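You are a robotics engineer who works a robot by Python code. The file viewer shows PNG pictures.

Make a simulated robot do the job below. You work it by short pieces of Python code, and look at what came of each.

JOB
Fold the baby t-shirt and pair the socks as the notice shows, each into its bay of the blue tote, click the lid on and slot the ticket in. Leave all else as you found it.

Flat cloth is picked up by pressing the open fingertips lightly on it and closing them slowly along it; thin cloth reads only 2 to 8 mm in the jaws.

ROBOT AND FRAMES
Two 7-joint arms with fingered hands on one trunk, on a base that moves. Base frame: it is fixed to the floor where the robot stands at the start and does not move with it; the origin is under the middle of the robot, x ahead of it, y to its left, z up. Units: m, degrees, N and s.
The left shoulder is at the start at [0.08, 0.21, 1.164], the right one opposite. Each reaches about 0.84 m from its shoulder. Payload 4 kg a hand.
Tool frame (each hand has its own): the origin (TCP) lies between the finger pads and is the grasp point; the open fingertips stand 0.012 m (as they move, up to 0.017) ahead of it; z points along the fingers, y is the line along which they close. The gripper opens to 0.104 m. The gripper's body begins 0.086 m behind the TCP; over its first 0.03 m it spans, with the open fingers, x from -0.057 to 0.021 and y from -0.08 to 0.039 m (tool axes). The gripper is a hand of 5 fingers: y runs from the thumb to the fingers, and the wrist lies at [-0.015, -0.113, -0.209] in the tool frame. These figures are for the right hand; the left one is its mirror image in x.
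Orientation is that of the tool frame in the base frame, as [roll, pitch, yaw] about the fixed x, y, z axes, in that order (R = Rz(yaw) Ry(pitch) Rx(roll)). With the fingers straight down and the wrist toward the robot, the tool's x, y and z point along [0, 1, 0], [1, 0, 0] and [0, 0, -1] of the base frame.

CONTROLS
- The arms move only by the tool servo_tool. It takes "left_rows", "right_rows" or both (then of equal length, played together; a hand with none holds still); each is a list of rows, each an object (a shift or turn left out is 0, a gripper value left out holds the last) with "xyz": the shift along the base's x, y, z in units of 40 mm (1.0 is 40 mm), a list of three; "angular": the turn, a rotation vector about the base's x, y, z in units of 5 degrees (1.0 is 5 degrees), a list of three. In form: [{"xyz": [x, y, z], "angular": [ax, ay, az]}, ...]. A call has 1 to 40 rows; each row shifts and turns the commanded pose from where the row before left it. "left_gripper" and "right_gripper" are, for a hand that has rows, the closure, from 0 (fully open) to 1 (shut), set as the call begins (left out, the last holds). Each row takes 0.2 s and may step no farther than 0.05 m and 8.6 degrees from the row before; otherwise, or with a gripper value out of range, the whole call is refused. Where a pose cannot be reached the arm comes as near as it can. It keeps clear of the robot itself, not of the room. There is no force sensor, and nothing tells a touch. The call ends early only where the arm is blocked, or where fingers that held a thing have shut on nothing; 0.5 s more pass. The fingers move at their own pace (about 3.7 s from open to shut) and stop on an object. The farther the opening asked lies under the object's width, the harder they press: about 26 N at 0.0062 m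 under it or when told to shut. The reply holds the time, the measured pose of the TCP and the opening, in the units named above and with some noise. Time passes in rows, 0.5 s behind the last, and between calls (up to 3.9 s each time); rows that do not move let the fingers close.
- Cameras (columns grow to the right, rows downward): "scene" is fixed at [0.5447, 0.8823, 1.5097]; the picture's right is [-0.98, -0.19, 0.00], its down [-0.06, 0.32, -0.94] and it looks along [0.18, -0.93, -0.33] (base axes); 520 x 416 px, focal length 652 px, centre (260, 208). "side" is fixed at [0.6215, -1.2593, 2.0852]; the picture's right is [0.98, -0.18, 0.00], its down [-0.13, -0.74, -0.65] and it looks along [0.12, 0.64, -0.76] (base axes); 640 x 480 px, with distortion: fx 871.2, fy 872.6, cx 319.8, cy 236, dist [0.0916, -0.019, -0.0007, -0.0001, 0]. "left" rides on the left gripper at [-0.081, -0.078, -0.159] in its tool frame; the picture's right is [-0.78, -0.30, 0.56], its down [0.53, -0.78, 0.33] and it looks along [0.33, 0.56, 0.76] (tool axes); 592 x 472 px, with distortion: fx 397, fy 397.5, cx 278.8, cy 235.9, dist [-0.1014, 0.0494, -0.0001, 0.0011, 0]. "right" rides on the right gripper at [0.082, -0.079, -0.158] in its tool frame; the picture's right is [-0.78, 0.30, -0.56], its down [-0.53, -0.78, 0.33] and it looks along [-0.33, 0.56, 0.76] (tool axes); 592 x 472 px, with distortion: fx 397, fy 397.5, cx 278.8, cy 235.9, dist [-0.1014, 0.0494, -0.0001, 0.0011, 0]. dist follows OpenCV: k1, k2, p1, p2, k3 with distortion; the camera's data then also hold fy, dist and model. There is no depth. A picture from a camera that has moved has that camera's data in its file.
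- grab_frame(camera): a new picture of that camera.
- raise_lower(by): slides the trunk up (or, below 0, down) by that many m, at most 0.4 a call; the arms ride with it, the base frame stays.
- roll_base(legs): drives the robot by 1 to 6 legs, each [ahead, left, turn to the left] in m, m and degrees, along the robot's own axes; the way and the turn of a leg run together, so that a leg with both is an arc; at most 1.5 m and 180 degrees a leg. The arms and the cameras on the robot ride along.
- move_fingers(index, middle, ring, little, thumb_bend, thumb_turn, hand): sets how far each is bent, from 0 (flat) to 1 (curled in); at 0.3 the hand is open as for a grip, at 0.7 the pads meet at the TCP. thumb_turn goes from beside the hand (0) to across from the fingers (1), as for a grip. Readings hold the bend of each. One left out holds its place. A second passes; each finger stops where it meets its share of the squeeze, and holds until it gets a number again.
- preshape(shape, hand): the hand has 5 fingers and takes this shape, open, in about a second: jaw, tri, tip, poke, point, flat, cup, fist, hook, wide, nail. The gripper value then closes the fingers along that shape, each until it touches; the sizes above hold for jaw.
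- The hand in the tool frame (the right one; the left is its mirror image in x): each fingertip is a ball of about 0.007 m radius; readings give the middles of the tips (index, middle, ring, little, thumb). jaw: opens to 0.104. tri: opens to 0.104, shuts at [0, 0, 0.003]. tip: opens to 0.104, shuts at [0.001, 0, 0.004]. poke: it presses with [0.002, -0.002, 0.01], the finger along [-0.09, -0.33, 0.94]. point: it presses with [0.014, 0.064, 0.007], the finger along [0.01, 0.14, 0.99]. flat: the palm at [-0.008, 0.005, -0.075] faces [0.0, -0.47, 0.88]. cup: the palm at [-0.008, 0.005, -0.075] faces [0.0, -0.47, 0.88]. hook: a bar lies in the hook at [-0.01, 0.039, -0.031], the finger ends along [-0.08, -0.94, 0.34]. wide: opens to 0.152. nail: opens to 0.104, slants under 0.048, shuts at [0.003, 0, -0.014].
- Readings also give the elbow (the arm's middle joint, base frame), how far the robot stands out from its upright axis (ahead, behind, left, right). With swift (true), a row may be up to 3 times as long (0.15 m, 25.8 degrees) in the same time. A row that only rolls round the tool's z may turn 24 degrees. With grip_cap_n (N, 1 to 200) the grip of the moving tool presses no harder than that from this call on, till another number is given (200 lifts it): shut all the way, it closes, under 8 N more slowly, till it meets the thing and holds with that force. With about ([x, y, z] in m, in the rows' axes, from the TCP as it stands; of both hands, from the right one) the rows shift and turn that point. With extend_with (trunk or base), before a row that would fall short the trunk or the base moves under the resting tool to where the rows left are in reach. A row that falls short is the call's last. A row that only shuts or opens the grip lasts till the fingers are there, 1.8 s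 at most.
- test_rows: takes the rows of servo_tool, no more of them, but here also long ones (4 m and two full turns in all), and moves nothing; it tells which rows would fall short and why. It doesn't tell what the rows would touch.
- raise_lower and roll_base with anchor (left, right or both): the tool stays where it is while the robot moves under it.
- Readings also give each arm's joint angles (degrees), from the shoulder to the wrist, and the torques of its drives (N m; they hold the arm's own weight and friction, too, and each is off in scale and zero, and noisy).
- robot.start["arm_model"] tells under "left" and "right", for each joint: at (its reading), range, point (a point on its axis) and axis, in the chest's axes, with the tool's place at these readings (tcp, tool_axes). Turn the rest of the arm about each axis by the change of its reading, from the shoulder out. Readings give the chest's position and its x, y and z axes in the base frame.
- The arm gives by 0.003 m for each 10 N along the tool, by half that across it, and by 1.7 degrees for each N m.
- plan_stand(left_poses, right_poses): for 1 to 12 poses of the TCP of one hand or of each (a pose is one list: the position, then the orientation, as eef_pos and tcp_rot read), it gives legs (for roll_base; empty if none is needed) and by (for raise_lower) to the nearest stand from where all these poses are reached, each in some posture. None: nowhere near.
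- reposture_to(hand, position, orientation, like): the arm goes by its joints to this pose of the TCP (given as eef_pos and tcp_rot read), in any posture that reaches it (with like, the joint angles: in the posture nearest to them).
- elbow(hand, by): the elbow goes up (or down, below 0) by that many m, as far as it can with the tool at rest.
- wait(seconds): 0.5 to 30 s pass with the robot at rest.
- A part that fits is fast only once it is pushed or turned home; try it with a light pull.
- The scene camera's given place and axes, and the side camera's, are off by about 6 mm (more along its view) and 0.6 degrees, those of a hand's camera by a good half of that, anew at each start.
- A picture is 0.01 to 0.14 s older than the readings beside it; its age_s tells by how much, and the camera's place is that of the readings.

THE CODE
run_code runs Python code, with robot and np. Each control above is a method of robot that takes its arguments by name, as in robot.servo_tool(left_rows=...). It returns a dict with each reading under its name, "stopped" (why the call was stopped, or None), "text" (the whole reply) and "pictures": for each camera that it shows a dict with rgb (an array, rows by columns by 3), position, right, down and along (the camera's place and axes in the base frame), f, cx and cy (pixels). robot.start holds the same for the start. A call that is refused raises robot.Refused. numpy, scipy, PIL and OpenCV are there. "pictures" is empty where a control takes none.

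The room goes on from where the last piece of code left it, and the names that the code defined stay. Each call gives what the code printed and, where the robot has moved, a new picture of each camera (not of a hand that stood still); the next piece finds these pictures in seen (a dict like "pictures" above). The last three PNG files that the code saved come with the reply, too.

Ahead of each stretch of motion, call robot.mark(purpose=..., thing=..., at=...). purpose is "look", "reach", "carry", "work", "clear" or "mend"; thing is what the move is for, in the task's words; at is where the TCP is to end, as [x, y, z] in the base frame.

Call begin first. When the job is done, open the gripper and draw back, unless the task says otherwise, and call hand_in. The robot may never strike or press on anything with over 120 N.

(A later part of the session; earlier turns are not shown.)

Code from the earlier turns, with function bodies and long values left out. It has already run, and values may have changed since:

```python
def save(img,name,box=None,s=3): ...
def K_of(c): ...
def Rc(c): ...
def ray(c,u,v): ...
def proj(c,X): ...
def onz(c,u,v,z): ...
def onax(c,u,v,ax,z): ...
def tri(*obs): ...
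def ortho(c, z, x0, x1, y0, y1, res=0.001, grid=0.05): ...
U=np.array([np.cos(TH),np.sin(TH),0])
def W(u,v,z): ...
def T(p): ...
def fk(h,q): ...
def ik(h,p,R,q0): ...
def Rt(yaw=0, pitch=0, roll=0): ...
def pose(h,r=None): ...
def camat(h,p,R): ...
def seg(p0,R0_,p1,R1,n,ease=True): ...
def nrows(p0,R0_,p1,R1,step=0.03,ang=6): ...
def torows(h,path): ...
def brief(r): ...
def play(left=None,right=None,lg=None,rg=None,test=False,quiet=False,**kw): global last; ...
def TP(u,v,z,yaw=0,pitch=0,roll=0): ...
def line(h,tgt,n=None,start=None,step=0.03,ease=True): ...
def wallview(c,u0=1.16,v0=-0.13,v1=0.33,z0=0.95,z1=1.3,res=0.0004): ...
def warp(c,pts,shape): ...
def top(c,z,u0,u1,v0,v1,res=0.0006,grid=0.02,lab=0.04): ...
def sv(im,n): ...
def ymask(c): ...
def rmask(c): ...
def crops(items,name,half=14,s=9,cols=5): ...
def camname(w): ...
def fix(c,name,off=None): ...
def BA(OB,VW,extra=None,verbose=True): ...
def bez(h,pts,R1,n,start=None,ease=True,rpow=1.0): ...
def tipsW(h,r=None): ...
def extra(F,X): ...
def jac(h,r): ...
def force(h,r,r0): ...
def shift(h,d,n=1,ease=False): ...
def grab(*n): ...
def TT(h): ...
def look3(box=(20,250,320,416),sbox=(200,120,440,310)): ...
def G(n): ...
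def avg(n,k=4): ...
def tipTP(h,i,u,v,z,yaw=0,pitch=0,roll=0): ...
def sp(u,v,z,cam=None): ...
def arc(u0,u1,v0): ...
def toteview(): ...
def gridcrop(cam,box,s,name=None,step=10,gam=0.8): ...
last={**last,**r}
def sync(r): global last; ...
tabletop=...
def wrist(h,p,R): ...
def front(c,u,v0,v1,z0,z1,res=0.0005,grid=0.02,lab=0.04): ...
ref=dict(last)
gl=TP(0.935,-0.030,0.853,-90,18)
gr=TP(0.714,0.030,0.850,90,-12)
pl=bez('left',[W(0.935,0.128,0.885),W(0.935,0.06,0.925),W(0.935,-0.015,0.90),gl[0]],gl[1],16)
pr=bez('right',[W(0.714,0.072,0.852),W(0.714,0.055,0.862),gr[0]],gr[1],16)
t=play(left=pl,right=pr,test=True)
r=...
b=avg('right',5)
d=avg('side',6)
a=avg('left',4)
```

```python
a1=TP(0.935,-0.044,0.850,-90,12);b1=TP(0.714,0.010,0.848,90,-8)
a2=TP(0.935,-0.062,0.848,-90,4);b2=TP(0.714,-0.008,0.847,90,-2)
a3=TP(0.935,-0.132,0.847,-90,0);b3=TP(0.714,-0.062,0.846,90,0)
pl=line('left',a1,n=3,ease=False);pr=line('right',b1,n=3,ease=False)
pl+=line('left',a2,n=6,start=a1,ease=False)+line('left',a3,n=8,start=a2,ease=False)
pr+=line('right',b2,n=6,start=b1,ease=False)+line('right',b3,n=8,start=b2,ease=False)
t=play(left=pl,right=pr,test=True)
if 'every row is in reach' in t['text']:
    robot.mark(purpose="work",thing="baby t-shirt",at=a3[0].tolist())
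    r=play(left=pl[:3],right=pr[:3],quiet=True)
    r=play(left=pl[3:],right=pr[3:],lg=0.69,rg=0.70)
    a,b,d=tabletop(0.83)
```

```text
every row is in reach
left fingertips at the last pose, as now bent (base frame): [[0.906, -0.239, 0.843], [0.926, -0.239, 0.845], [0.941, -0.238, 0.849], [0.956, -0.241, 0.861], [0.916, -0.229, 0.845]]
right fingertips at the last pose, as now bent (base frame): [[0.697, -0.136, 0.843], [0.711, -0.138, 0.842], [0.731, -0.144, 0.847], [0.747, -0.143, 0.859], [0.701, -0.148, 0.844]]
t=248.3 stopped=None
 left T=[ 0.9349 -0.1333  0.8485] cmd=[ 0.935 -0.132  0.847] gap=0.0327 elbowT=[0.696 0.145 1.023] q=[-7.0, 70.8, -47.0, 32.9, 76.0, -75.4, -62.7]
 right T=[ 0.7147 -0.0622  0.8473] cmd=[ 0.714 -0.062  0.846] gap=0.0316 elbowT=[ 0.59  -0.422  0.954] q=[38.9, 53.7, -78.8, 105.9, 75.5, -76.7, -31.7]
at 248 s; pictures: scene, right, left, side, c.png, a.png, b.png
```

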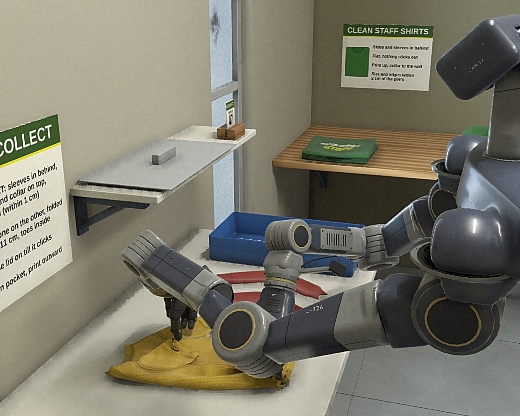

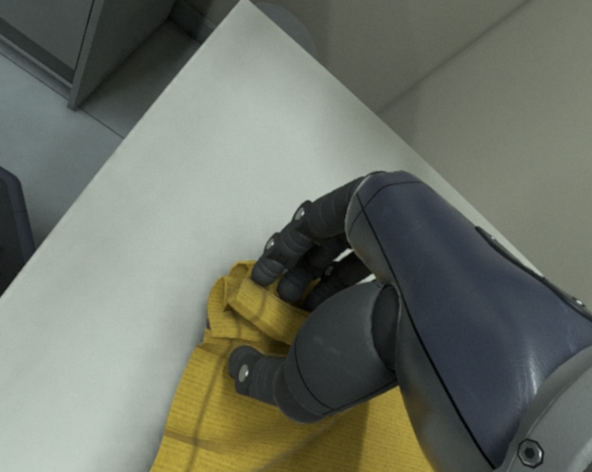

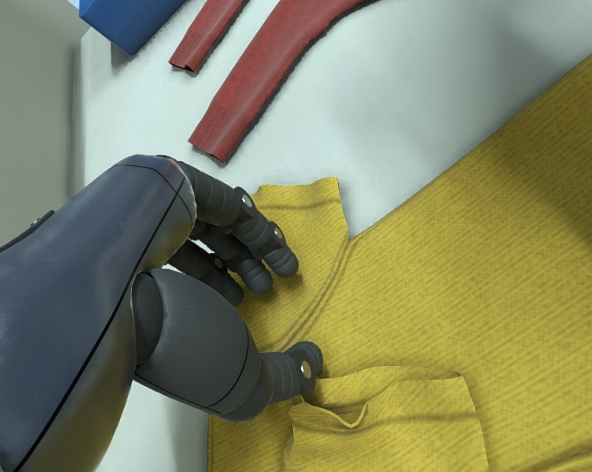

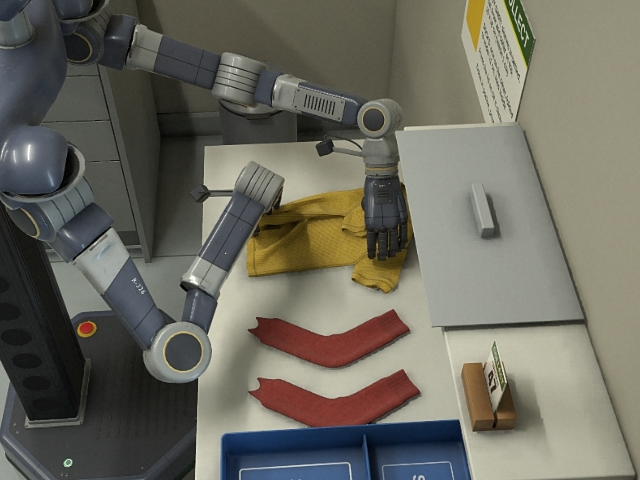

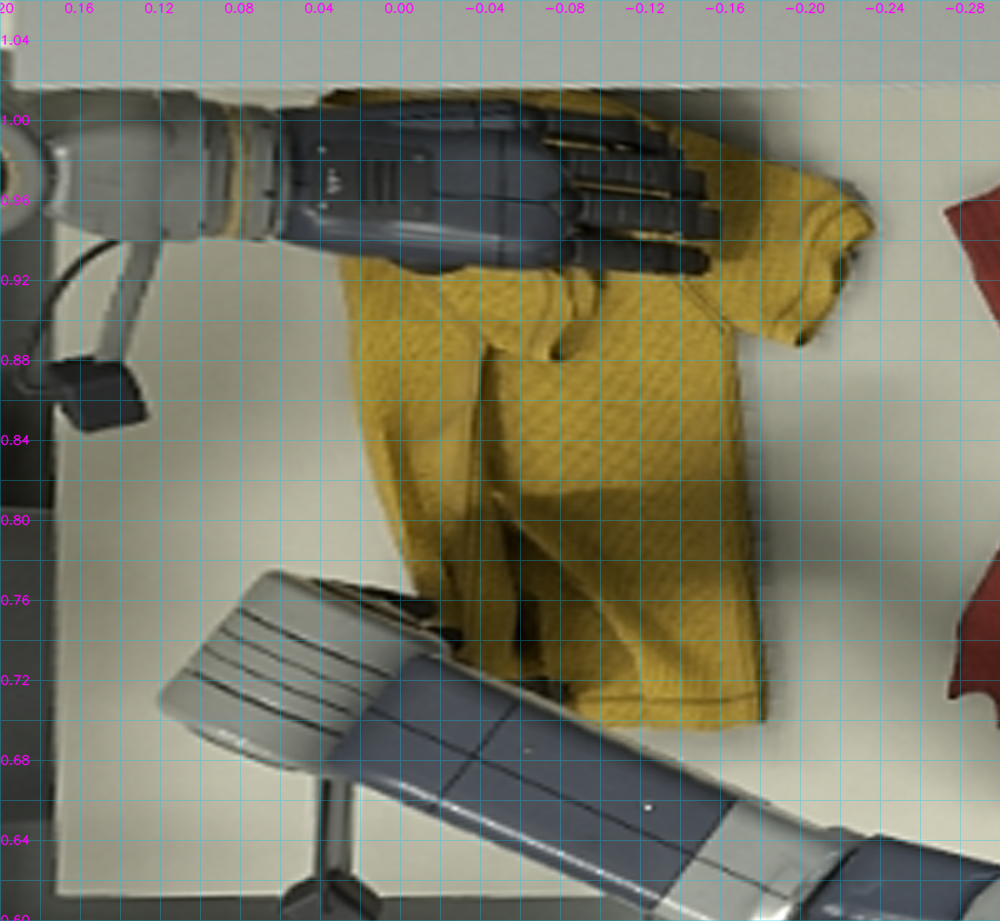

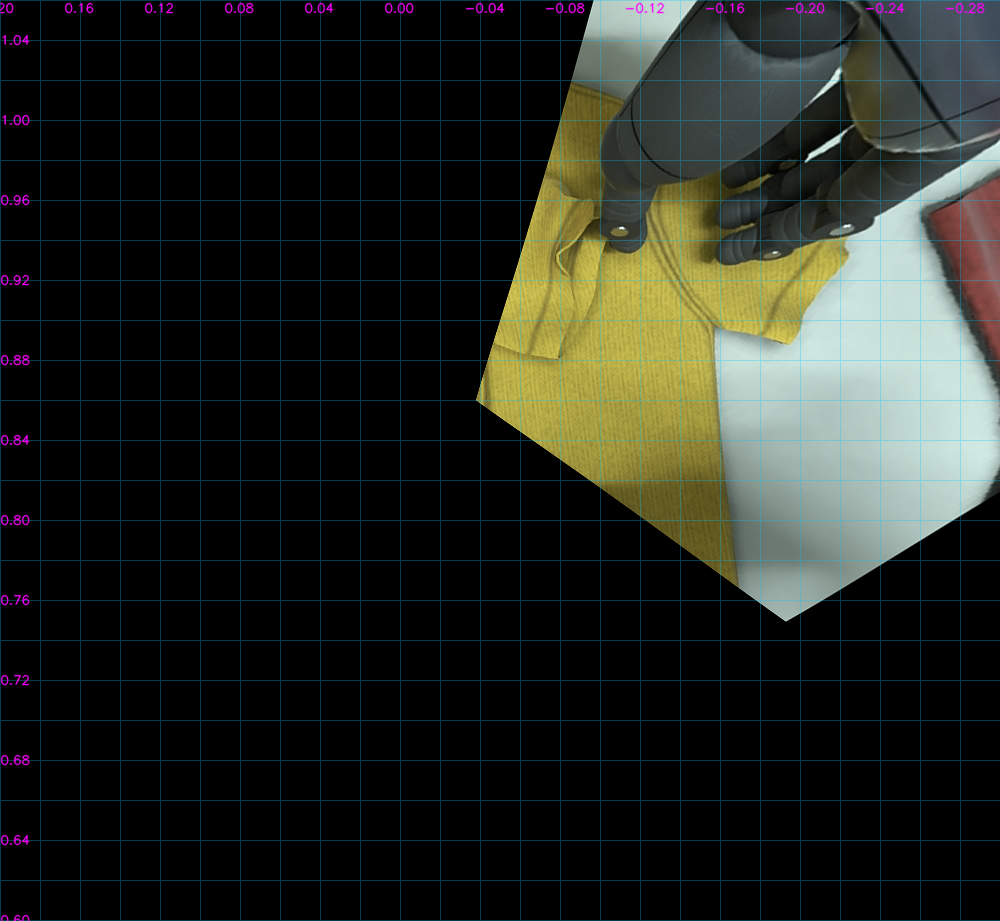

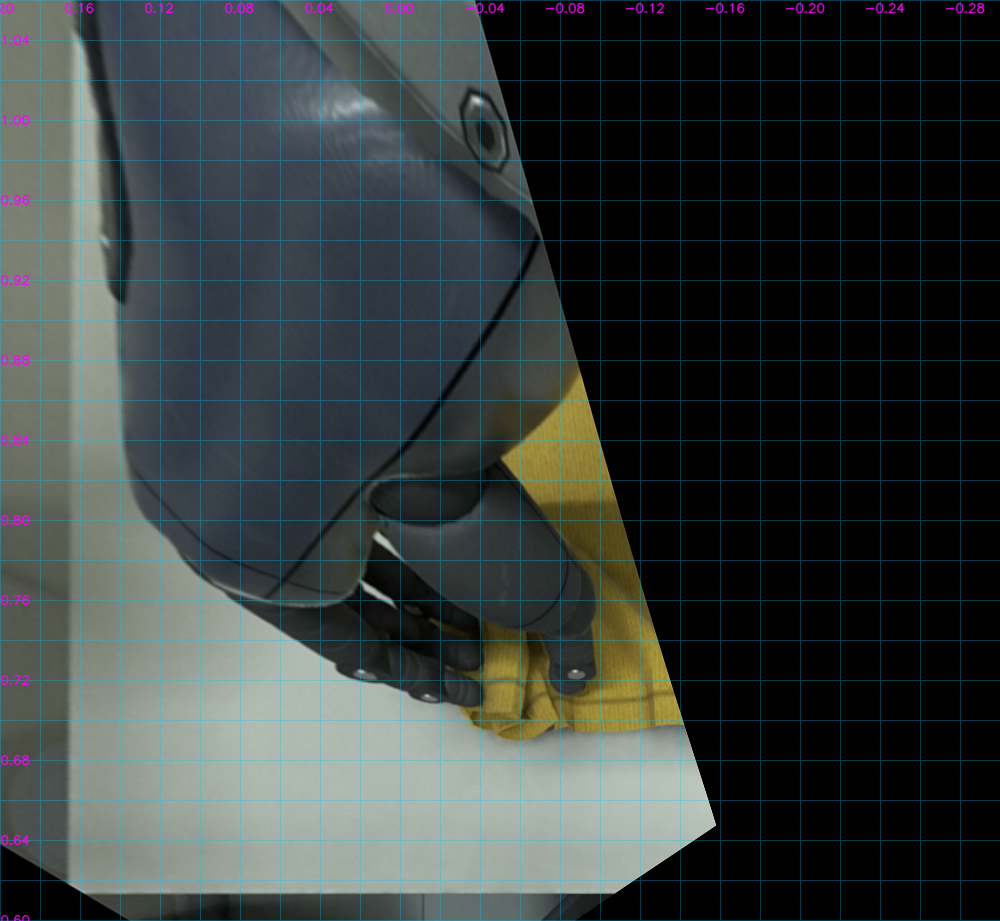

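```python
b=avg('right',5);save(b['rgb'],'a.png',(120,230,440,472),4)
c=avg('scene',6);save(c['rgb'],'b.png',(90,300,330,410),6)
d=avg('side',6);save(d['rgb'],'c.png',(230,170,420,300),7)
print(T(tipsW('right')).round(3))
```

```text
[[ 0.708 -0.04   0.843]
 [ 0.725 -0.04   0.843]
 [ 0.742 -0.04   0.848]
 [ 0.757 -0.036  0.86 ]
 [ 0.714 -0.086  0.845]]
at 248 s; pictures: a.png, b.png, c.png
```

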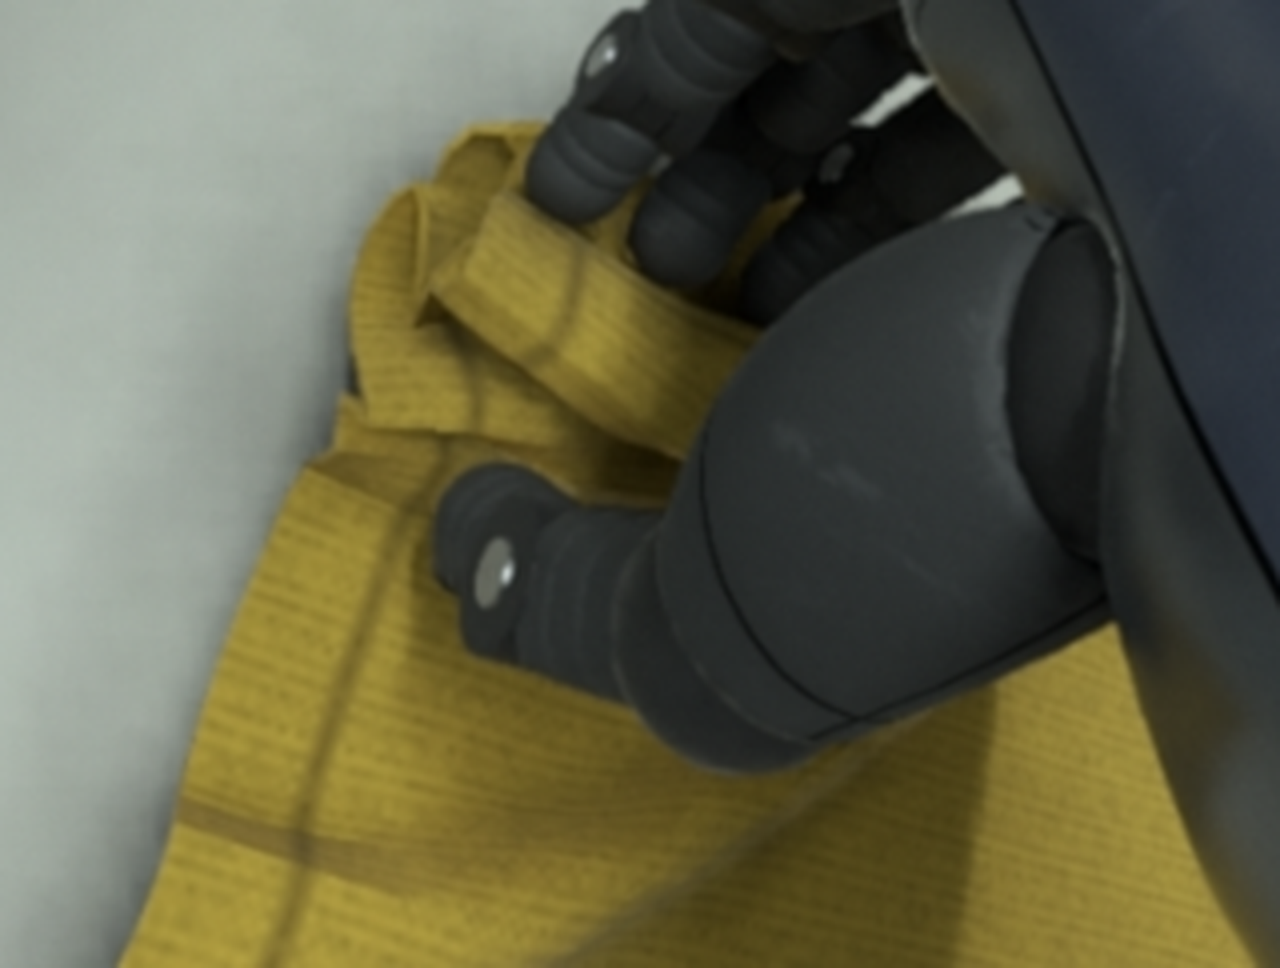

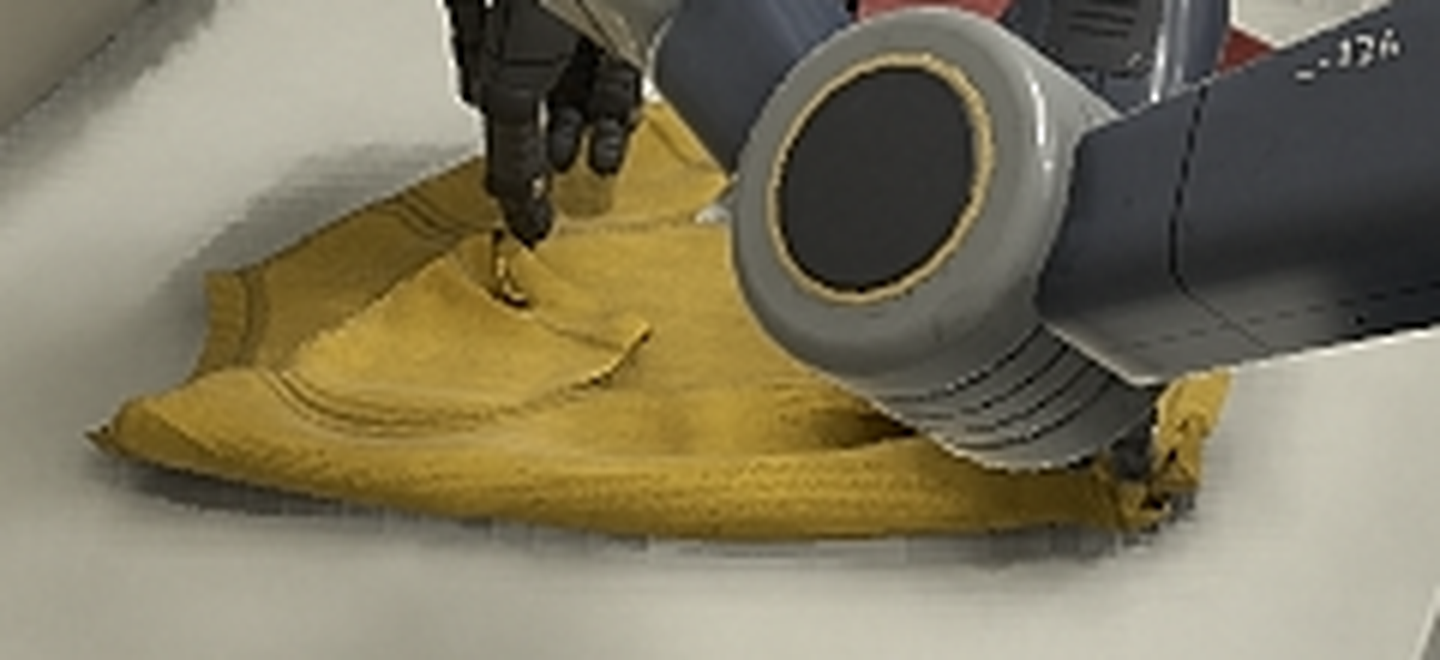

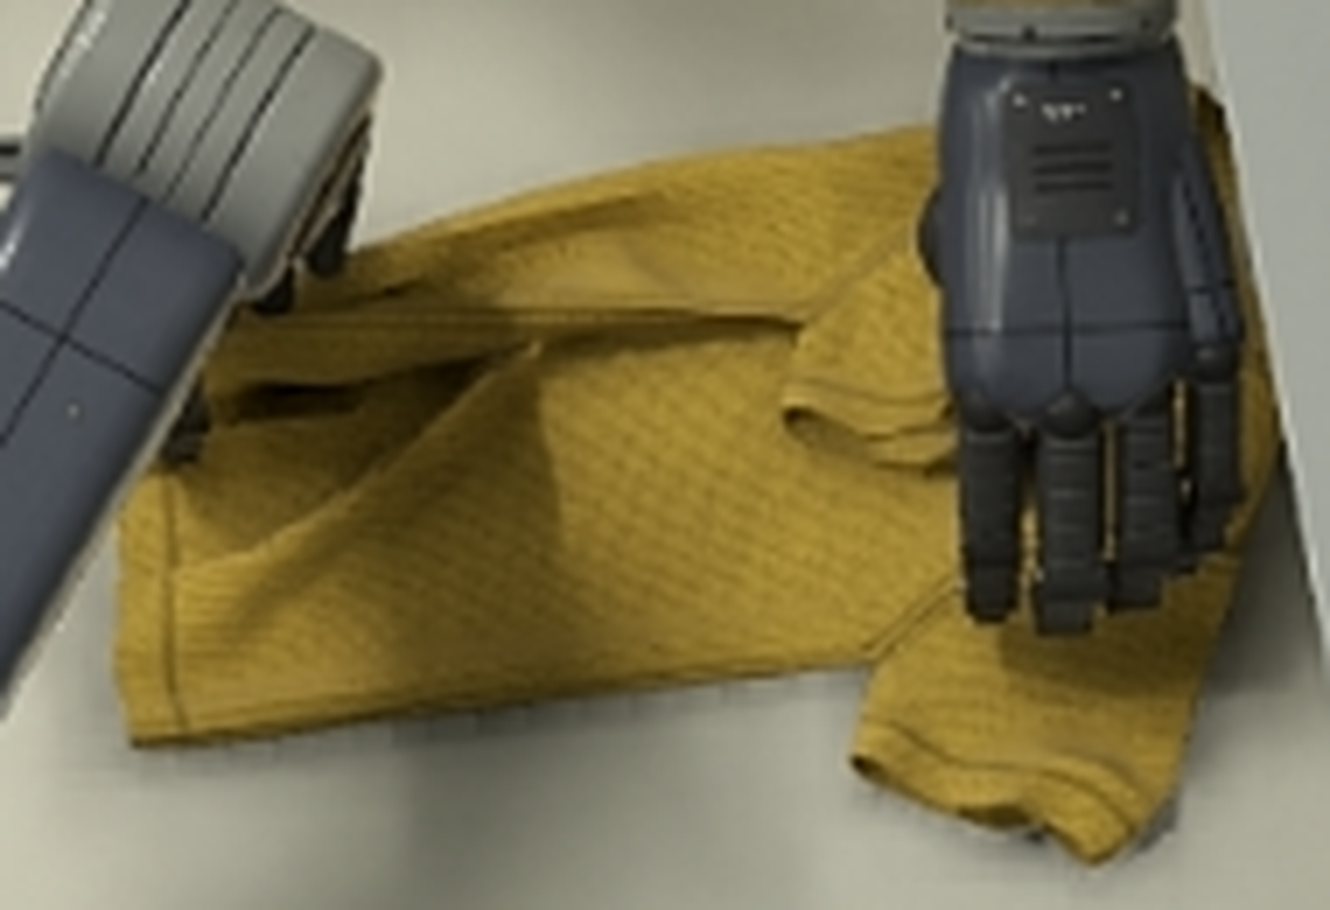

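```python
def onu(c,x,y,u):
    o,d=ray(c,x,y);return T(o+d*(u-o@U)/(d@U))
for nm,(x,y) in dict(top=(505,195),top2=(465,270),top3=(435,293),lowS=(365,425),arch=(410,188),outer=(490,125),pleat=(305,462),flat=(180,810)).items():
    print(nm,[onu(b,120+x/4,230+y/4,u).round(3).tolist() for u in(0.690,0.695)])
```

```text
top [[0.69, -0.064, 0.87], [0.695, -0.057, 0.858]]
top2 [[0.69, -0.073, 0.868], [0.695, -0.066, 0.855]]
top3 [[0.69, -0.074, 0.862], [0.695, -0.068, 0.849]]
lowS [[0.69, -0.089, 0.858], [0.695, -0.084, 0.844]]
arch [[0.69, -0.054, 0.84], [0.695, -0.046, 0.824]]
outer [[0.69, -0.05, 0.858], [0.695, -0.042, 0.844]]
pleat [[0.69, -0.091, 0.845], [0.695, -0.087, 0.83]]
flat [[0.69, -0.128, 0.852], [0.695, -0.127, 0.838]]
at 248 s; pictures: none, as the robot has not moved
```

```python
robot.mark(purpose="mend",thing="baby t-shirt",at=W(0.708,0.078,0.858).tolist())
g=TP(0.714,-0.056,0.852,90,0)
pr=line('right',g,n=3,ease=False)
r=play(right=pr+[pr[-1]]*4,rg=1)
g=TP(0.710,0.076,0.856,90,0)
pr=bez('right',[W(0.713,-0.045,0.875),W(0.711,0.04,0.875),g[0]],g[1],14)
t=play(right=pr,test=True)
if 'every row is in reach' in t['text']:
    r=play(right=pr)
    b=avg('right',3);save(b['rgb'],'a.png',(100,230,440,472),3.5)
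    d=avg('side',4);sv(top(d,0.83,0.60,1.06,-0.30,0.2,res=0.0005),'c.png')
```

```text
t=250.8 stopped=None
 left T=[ 0.935  -0.1334  0.8489] cmd=[ 0.935 -0.132  0.847] gap=0.0327 elbowT=[0.696 0.145 1.023] q=[-7.0, 70.8, -47.0, 32.9, 76.0, -75.4, -62.7]
 right T=[ 0.7149 -0.0555  0.8525] cmd=[ 0.714 -0.056  0.852] gap=0.0 elbowT=[ 0.598 -0.417  0.957] q=[37.0, 54.4, -77.9, 105.7, 75.6, -76.8, -30.3]
every row is in reach
right fingertips at the last pose, as now bent (base frame): [[0.709, -0.004, 0.854], [0.724, -0.001, 0.852], [0.742, -0.006, 0.857], [0.757, -0.005, 0.869], [0.715, -0.011, 0.853]]
t=254.4 stopped=None
 left T=[ 0.9351 -0.1331  0.8489] cmd=[ 0.935 -0.132  0.847] gap=0.0327 elbowT=[0.696 0.145 1.024] q=[-7.0, 70.8, -47.0, 32.9, 76.0, -75.3, -62.8]
 right T=[0.7111 0.0766 0.8571] cmd=[0.71  0.076 0.856] gap=0.0 elbowT=[ 0.664 -0.319  0.976] q=[9.9, 59.0, -73.9, 93.6, 68.5, -69.5, -16.0]
at 254 s; pictures: scene, right, side, a.png, c.png
```

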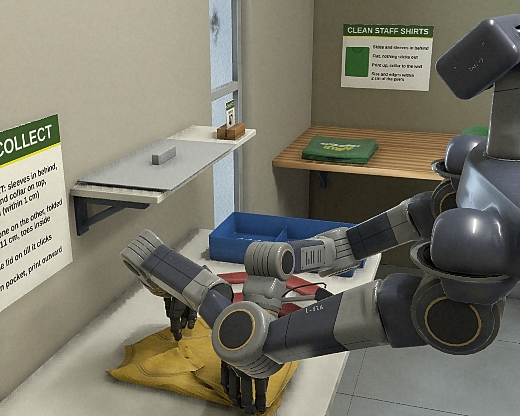

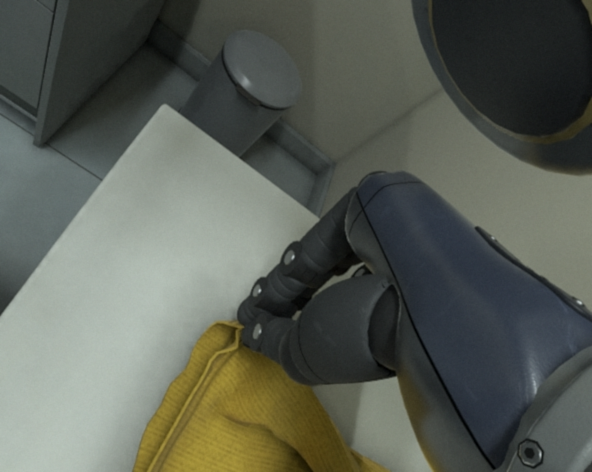

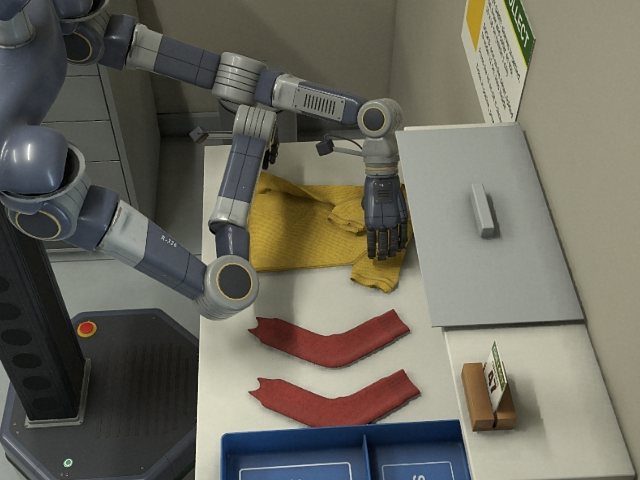

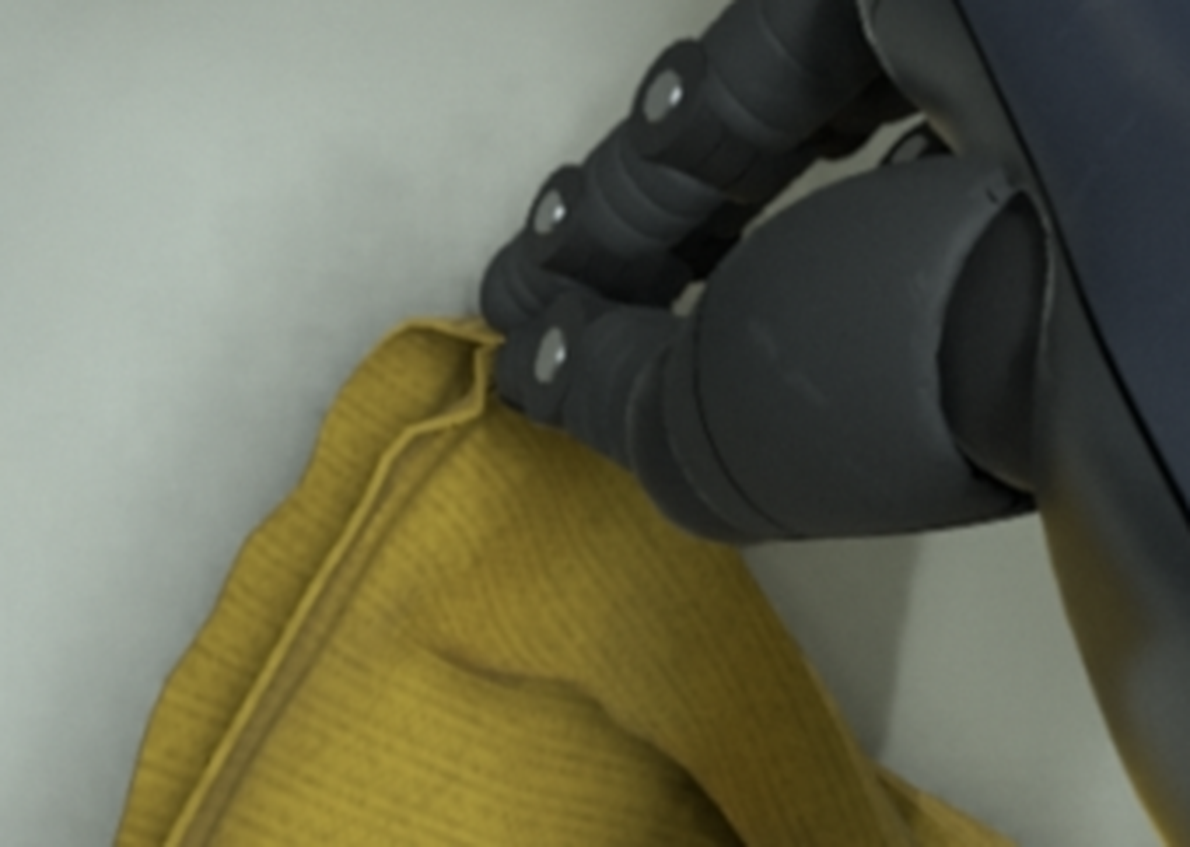

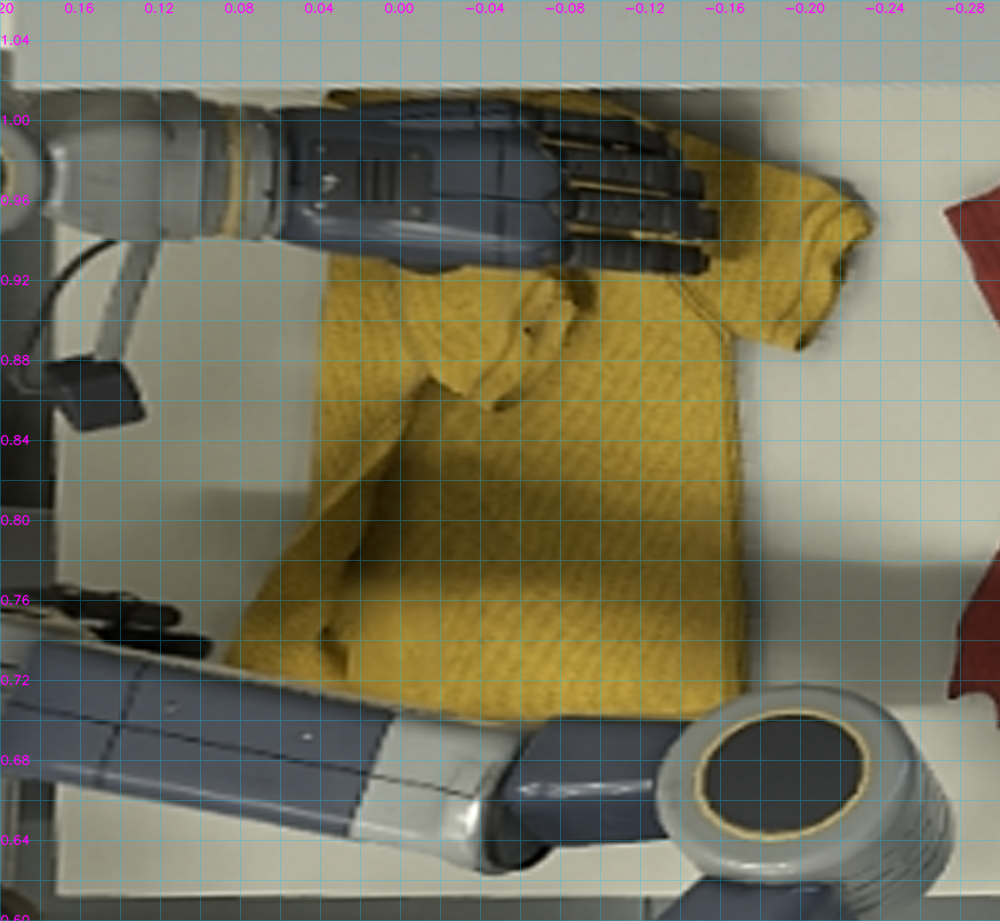

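```python
g0=TP(0.708,0.086,0.858,90,2);g=TP(0.709,-0.004,0.853,90,30)
pr=line('right',g0,n=2,ease=False)
pr+=bez('right',[W(0.708,0.072,0.888),W(0.708,0.012,0.890),g[0]],g[1],14,start=g0)
print([T(p).round(3).tolist() for p,R in pr[::2]])
t=play(right=pr,test=True)
if 'every row is in reach' in t['text']:
    robot.mark(purpose="work",thing="baby t-shirt",at=g[0].tolist())
    r=play(right=pr)
    b=avg('right',3);save(b['rgb'],'a.png',(100,230,440,472),3.5)
    d=avg('side',4);sv(top(d,0.83,0.60,1.06,-0.30,0.2,res=0.0005),'c.png')
    c=avg('scene',4);save(c['rgb'],'b.png',(90,300,330,416),6)
```

```text
[[0.709, 0.081, 0.857], [0.708, 0.084, 0.862], [0.708, 0.076, 0.87], [0.708, 0.061, 0.878], [0.708, 0.042, 0.881], [0.708, 0.022, 0.877], [0.709, 0.007, 0.868], [0.709, -0.002, 0.857]]
every row is in reach
right fingertips at the last pose, as now bent (base frame): [[0.699, -0.082, 0.85], [0.715, -0.077, 0.85], [0.732, -0.085, 0.854], [0.747, -0.091, 0.865], [0.706, -0.087, 0.847]]
t=258.0 stopped=None
 left T=[ 0.9349 -0.1334  0.8489] cmd=[ 0.935 -0.132  0.847] gap=0.0327 elbowT=[0.696 0.145 1.023] q=[-7.0, 70.9, -46.9, 32.8, 76.1, -75.4, -62.8]
 right T=[ 0.7096 -0.0047  0.8545] cmd=[ 0.709 -0.004  0.853] gap=0.0 elbowT=[ 0.504 -0.388  0.879] q=[49.3, 32.3, -78.4, 102.3, 86.9, -64.8, -57.3]
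at 260 s; pictures: scene, right, side, a.png, c.png, b.png
```

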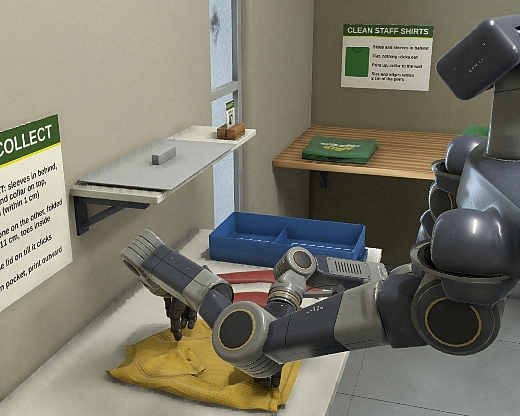

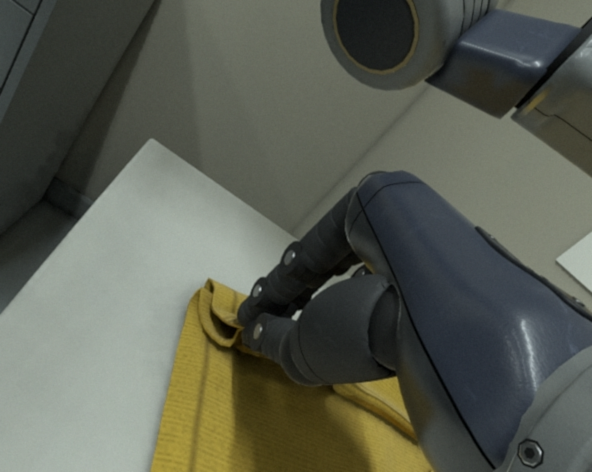

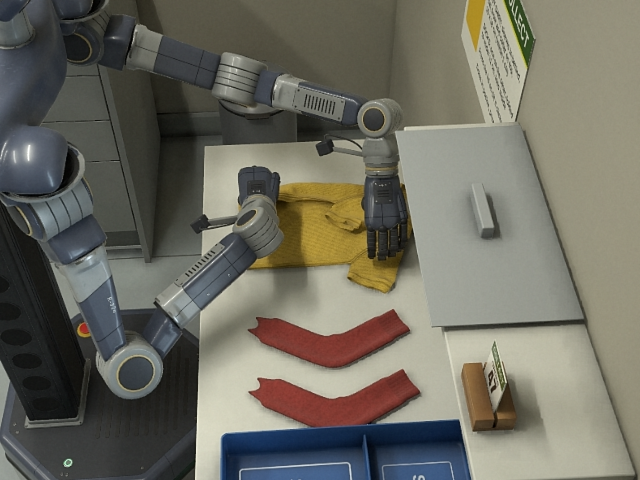

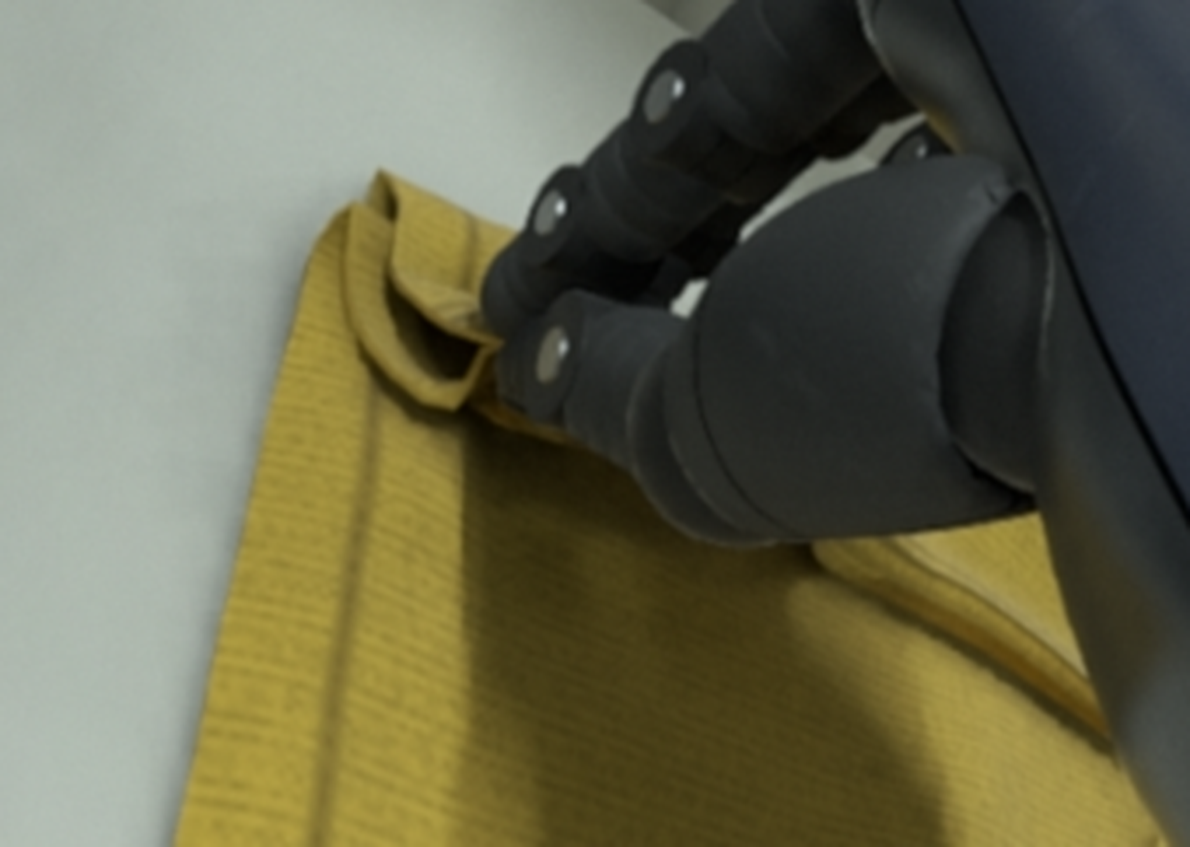

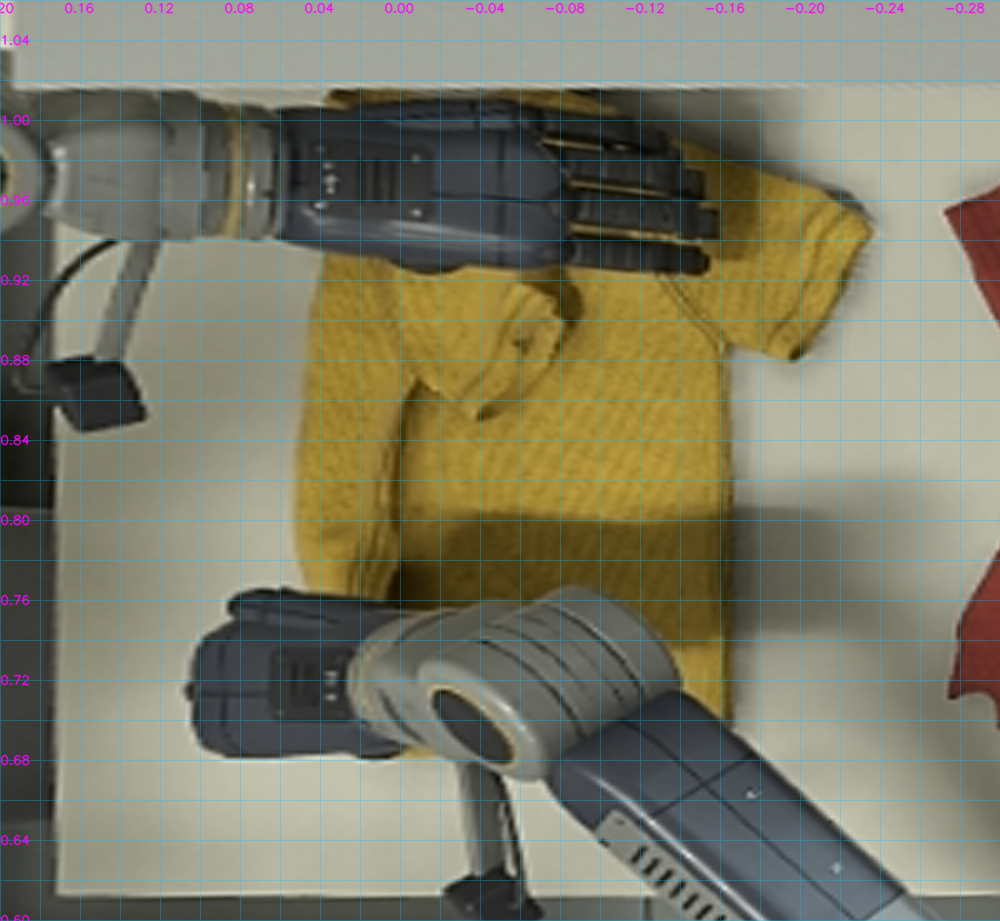

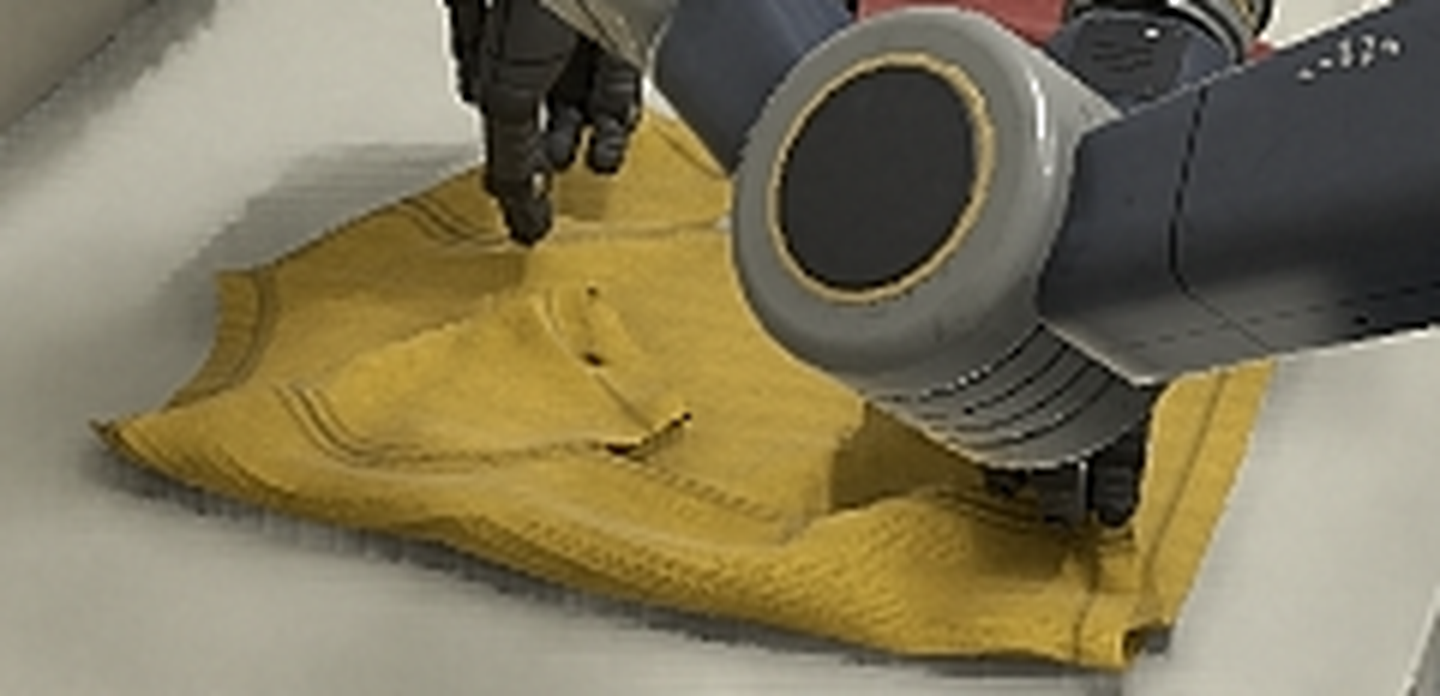

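```python
for nm,(x,y) in dict(top=(380,170),low=(315,245),hem1=(240,520),hem2=(180,830),flapin=(455,408)).items():
    print(nm,[onu(b,100+x/3.5,230+y/3.5,u).round(3).tolist() for u in(0.682,0.686,0.690)],T(onz(b,100+x/3.5,230+y/3.5,0.825)).round(3))
for nm,(x,y) in dict(hemtop=(1128,635),hembot=(1125,668),mid=(720,618),arm=(450,540),sh=(110,450)).items():
    print(nm,[T(onz(c,90+x/6,300+y/6,z)).round(3).tolist() for z in(0.823,0.835)])
sv(top(c,0.826,0.60,1.06,-0.30,0.2,res=0.0005),'c.png')
```

```text
top [[0.682, 0.013, 0.843], [0.686, 0.025, 0.834], [0.69, 0.038, 0.826]] [0.69  0.039 0.825]
low [[0.682, 0.013, 0.825], [0.686, 0.025, 0.815], [0.69, 0.038, 0.805]] [0.682 0.013 0.825]
hem1 [[0.682, -0.038, 0.823], [0.686, -0.029, 0.812], [0.69, -0.02, 0.802]] [ 0.681 -0.04   0.825]
hem2 [[0.682, -0.079, 0.827], [0.686, -0.073, 0.817], [0.69, -0.067, 0.807]] [ 0.683 -0.077  0.825]
flapin [[0.682, -0.056, 0.871], [0.686, -0.049, 0.864], [0.69, -0.041, 0.858]] [ 0.71  -0.004  0.825]
hemtop [[0.692, 0.021, 0.823], [0.687, 0.037, 0.835]]
hembot [[0.689, 0.036, 0.823], [0.684, 0.051, 0.835]]
mid [[0.806, 0.047, 0.823], [0.8, 0.063, 0.835]]
arm [[0.897, 0.035, 0.823], [0.889, 0.051, 0.835]]
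sh [[1.017, 0.023, 0.823], [1.007, 0.039, 0.835]]
at 260 s; pictures: c.png
```

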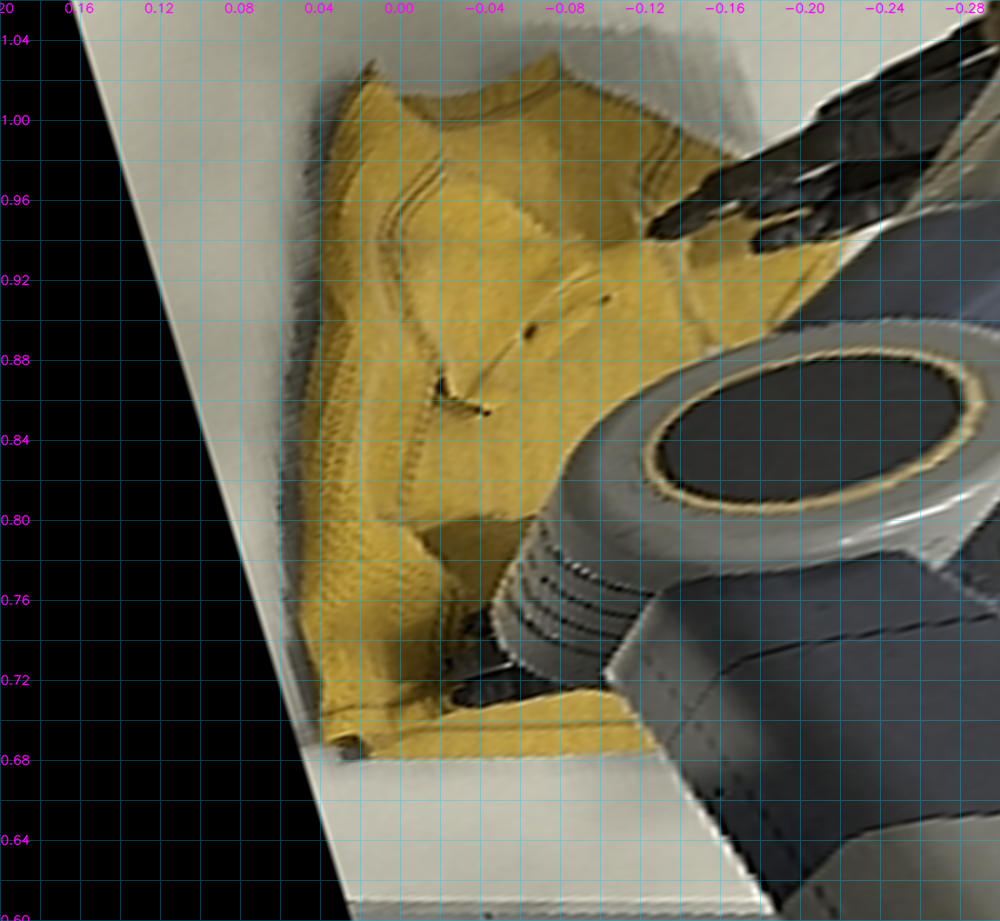

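```python
g1=TP(0.702,-0.008,0.848,90,30);g2=TP(0.702,-0.012,0.853,90,30);g3=TP(0.71,-0.06,0.895,85,20)
pr=line('right',g1,n=3)
pr2=line('right',g2,n=4,start=g1,ease=False)+bez('right',[W(0.703,-0.025,0.875),g3[0]],g3[1],6,start=g2)
t=play(right=pr+pr2,test=True)
if 'every row is in reach' in t['text']:
    robot.mark(purpose="work",thing="baby t-shirt",at=g1[0].tolist())
    r=play(right=pr,quiet=True)
    robot.mark(purpose="clear",thing="baby t-shirt",at=g3[0].tolist())
    r=play(right=pr2,rg=0.74)
    b=avg('right',3);save(b['rgb'],'a.png',(60,230,440,472),3.2)
    d=avg('side',4);sv(top(d,0.83,0.60,1.06,-0.30,0.2,res=0.0005),'c.png')
    c=avg('scene',4);save(c['rgb'],'b.png',(90,300,330,416),6)
```

```text
every row is in reach
right fingertips at the last pose, as now bent (base frame): [[0.694, -0.137, 0.892], [0.71, -0.135, 0.891], [0.726, -0.143, 0.896], [0.741, -0.148, 0.908], [0.7, -0.144, 0.89]]
t=268.1 stopped=None
 left T=[ 0.9349 -0.1335  0.8489] cmd=[ 0.935 -0.132  0.847] gap=0.0327 elbowT=[0.696 0.145 1.024] q=[-7.0, 70.8, -46.9, 32.8, 76.1, -75.4, -62.8]
 right T=[ 0.7108 -0.0601  0.8957] cmd=[ 0.71  -0.06   0.895] gap=0.0289 elbowT=[ 0.522 -0.426  0.911] q=[52.6, 42.7, -74.9, 112.0, 83.7, -71.8, -40.2]
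at 268 s; pictures: scene, right, side, a.png, c.png, b.png
```

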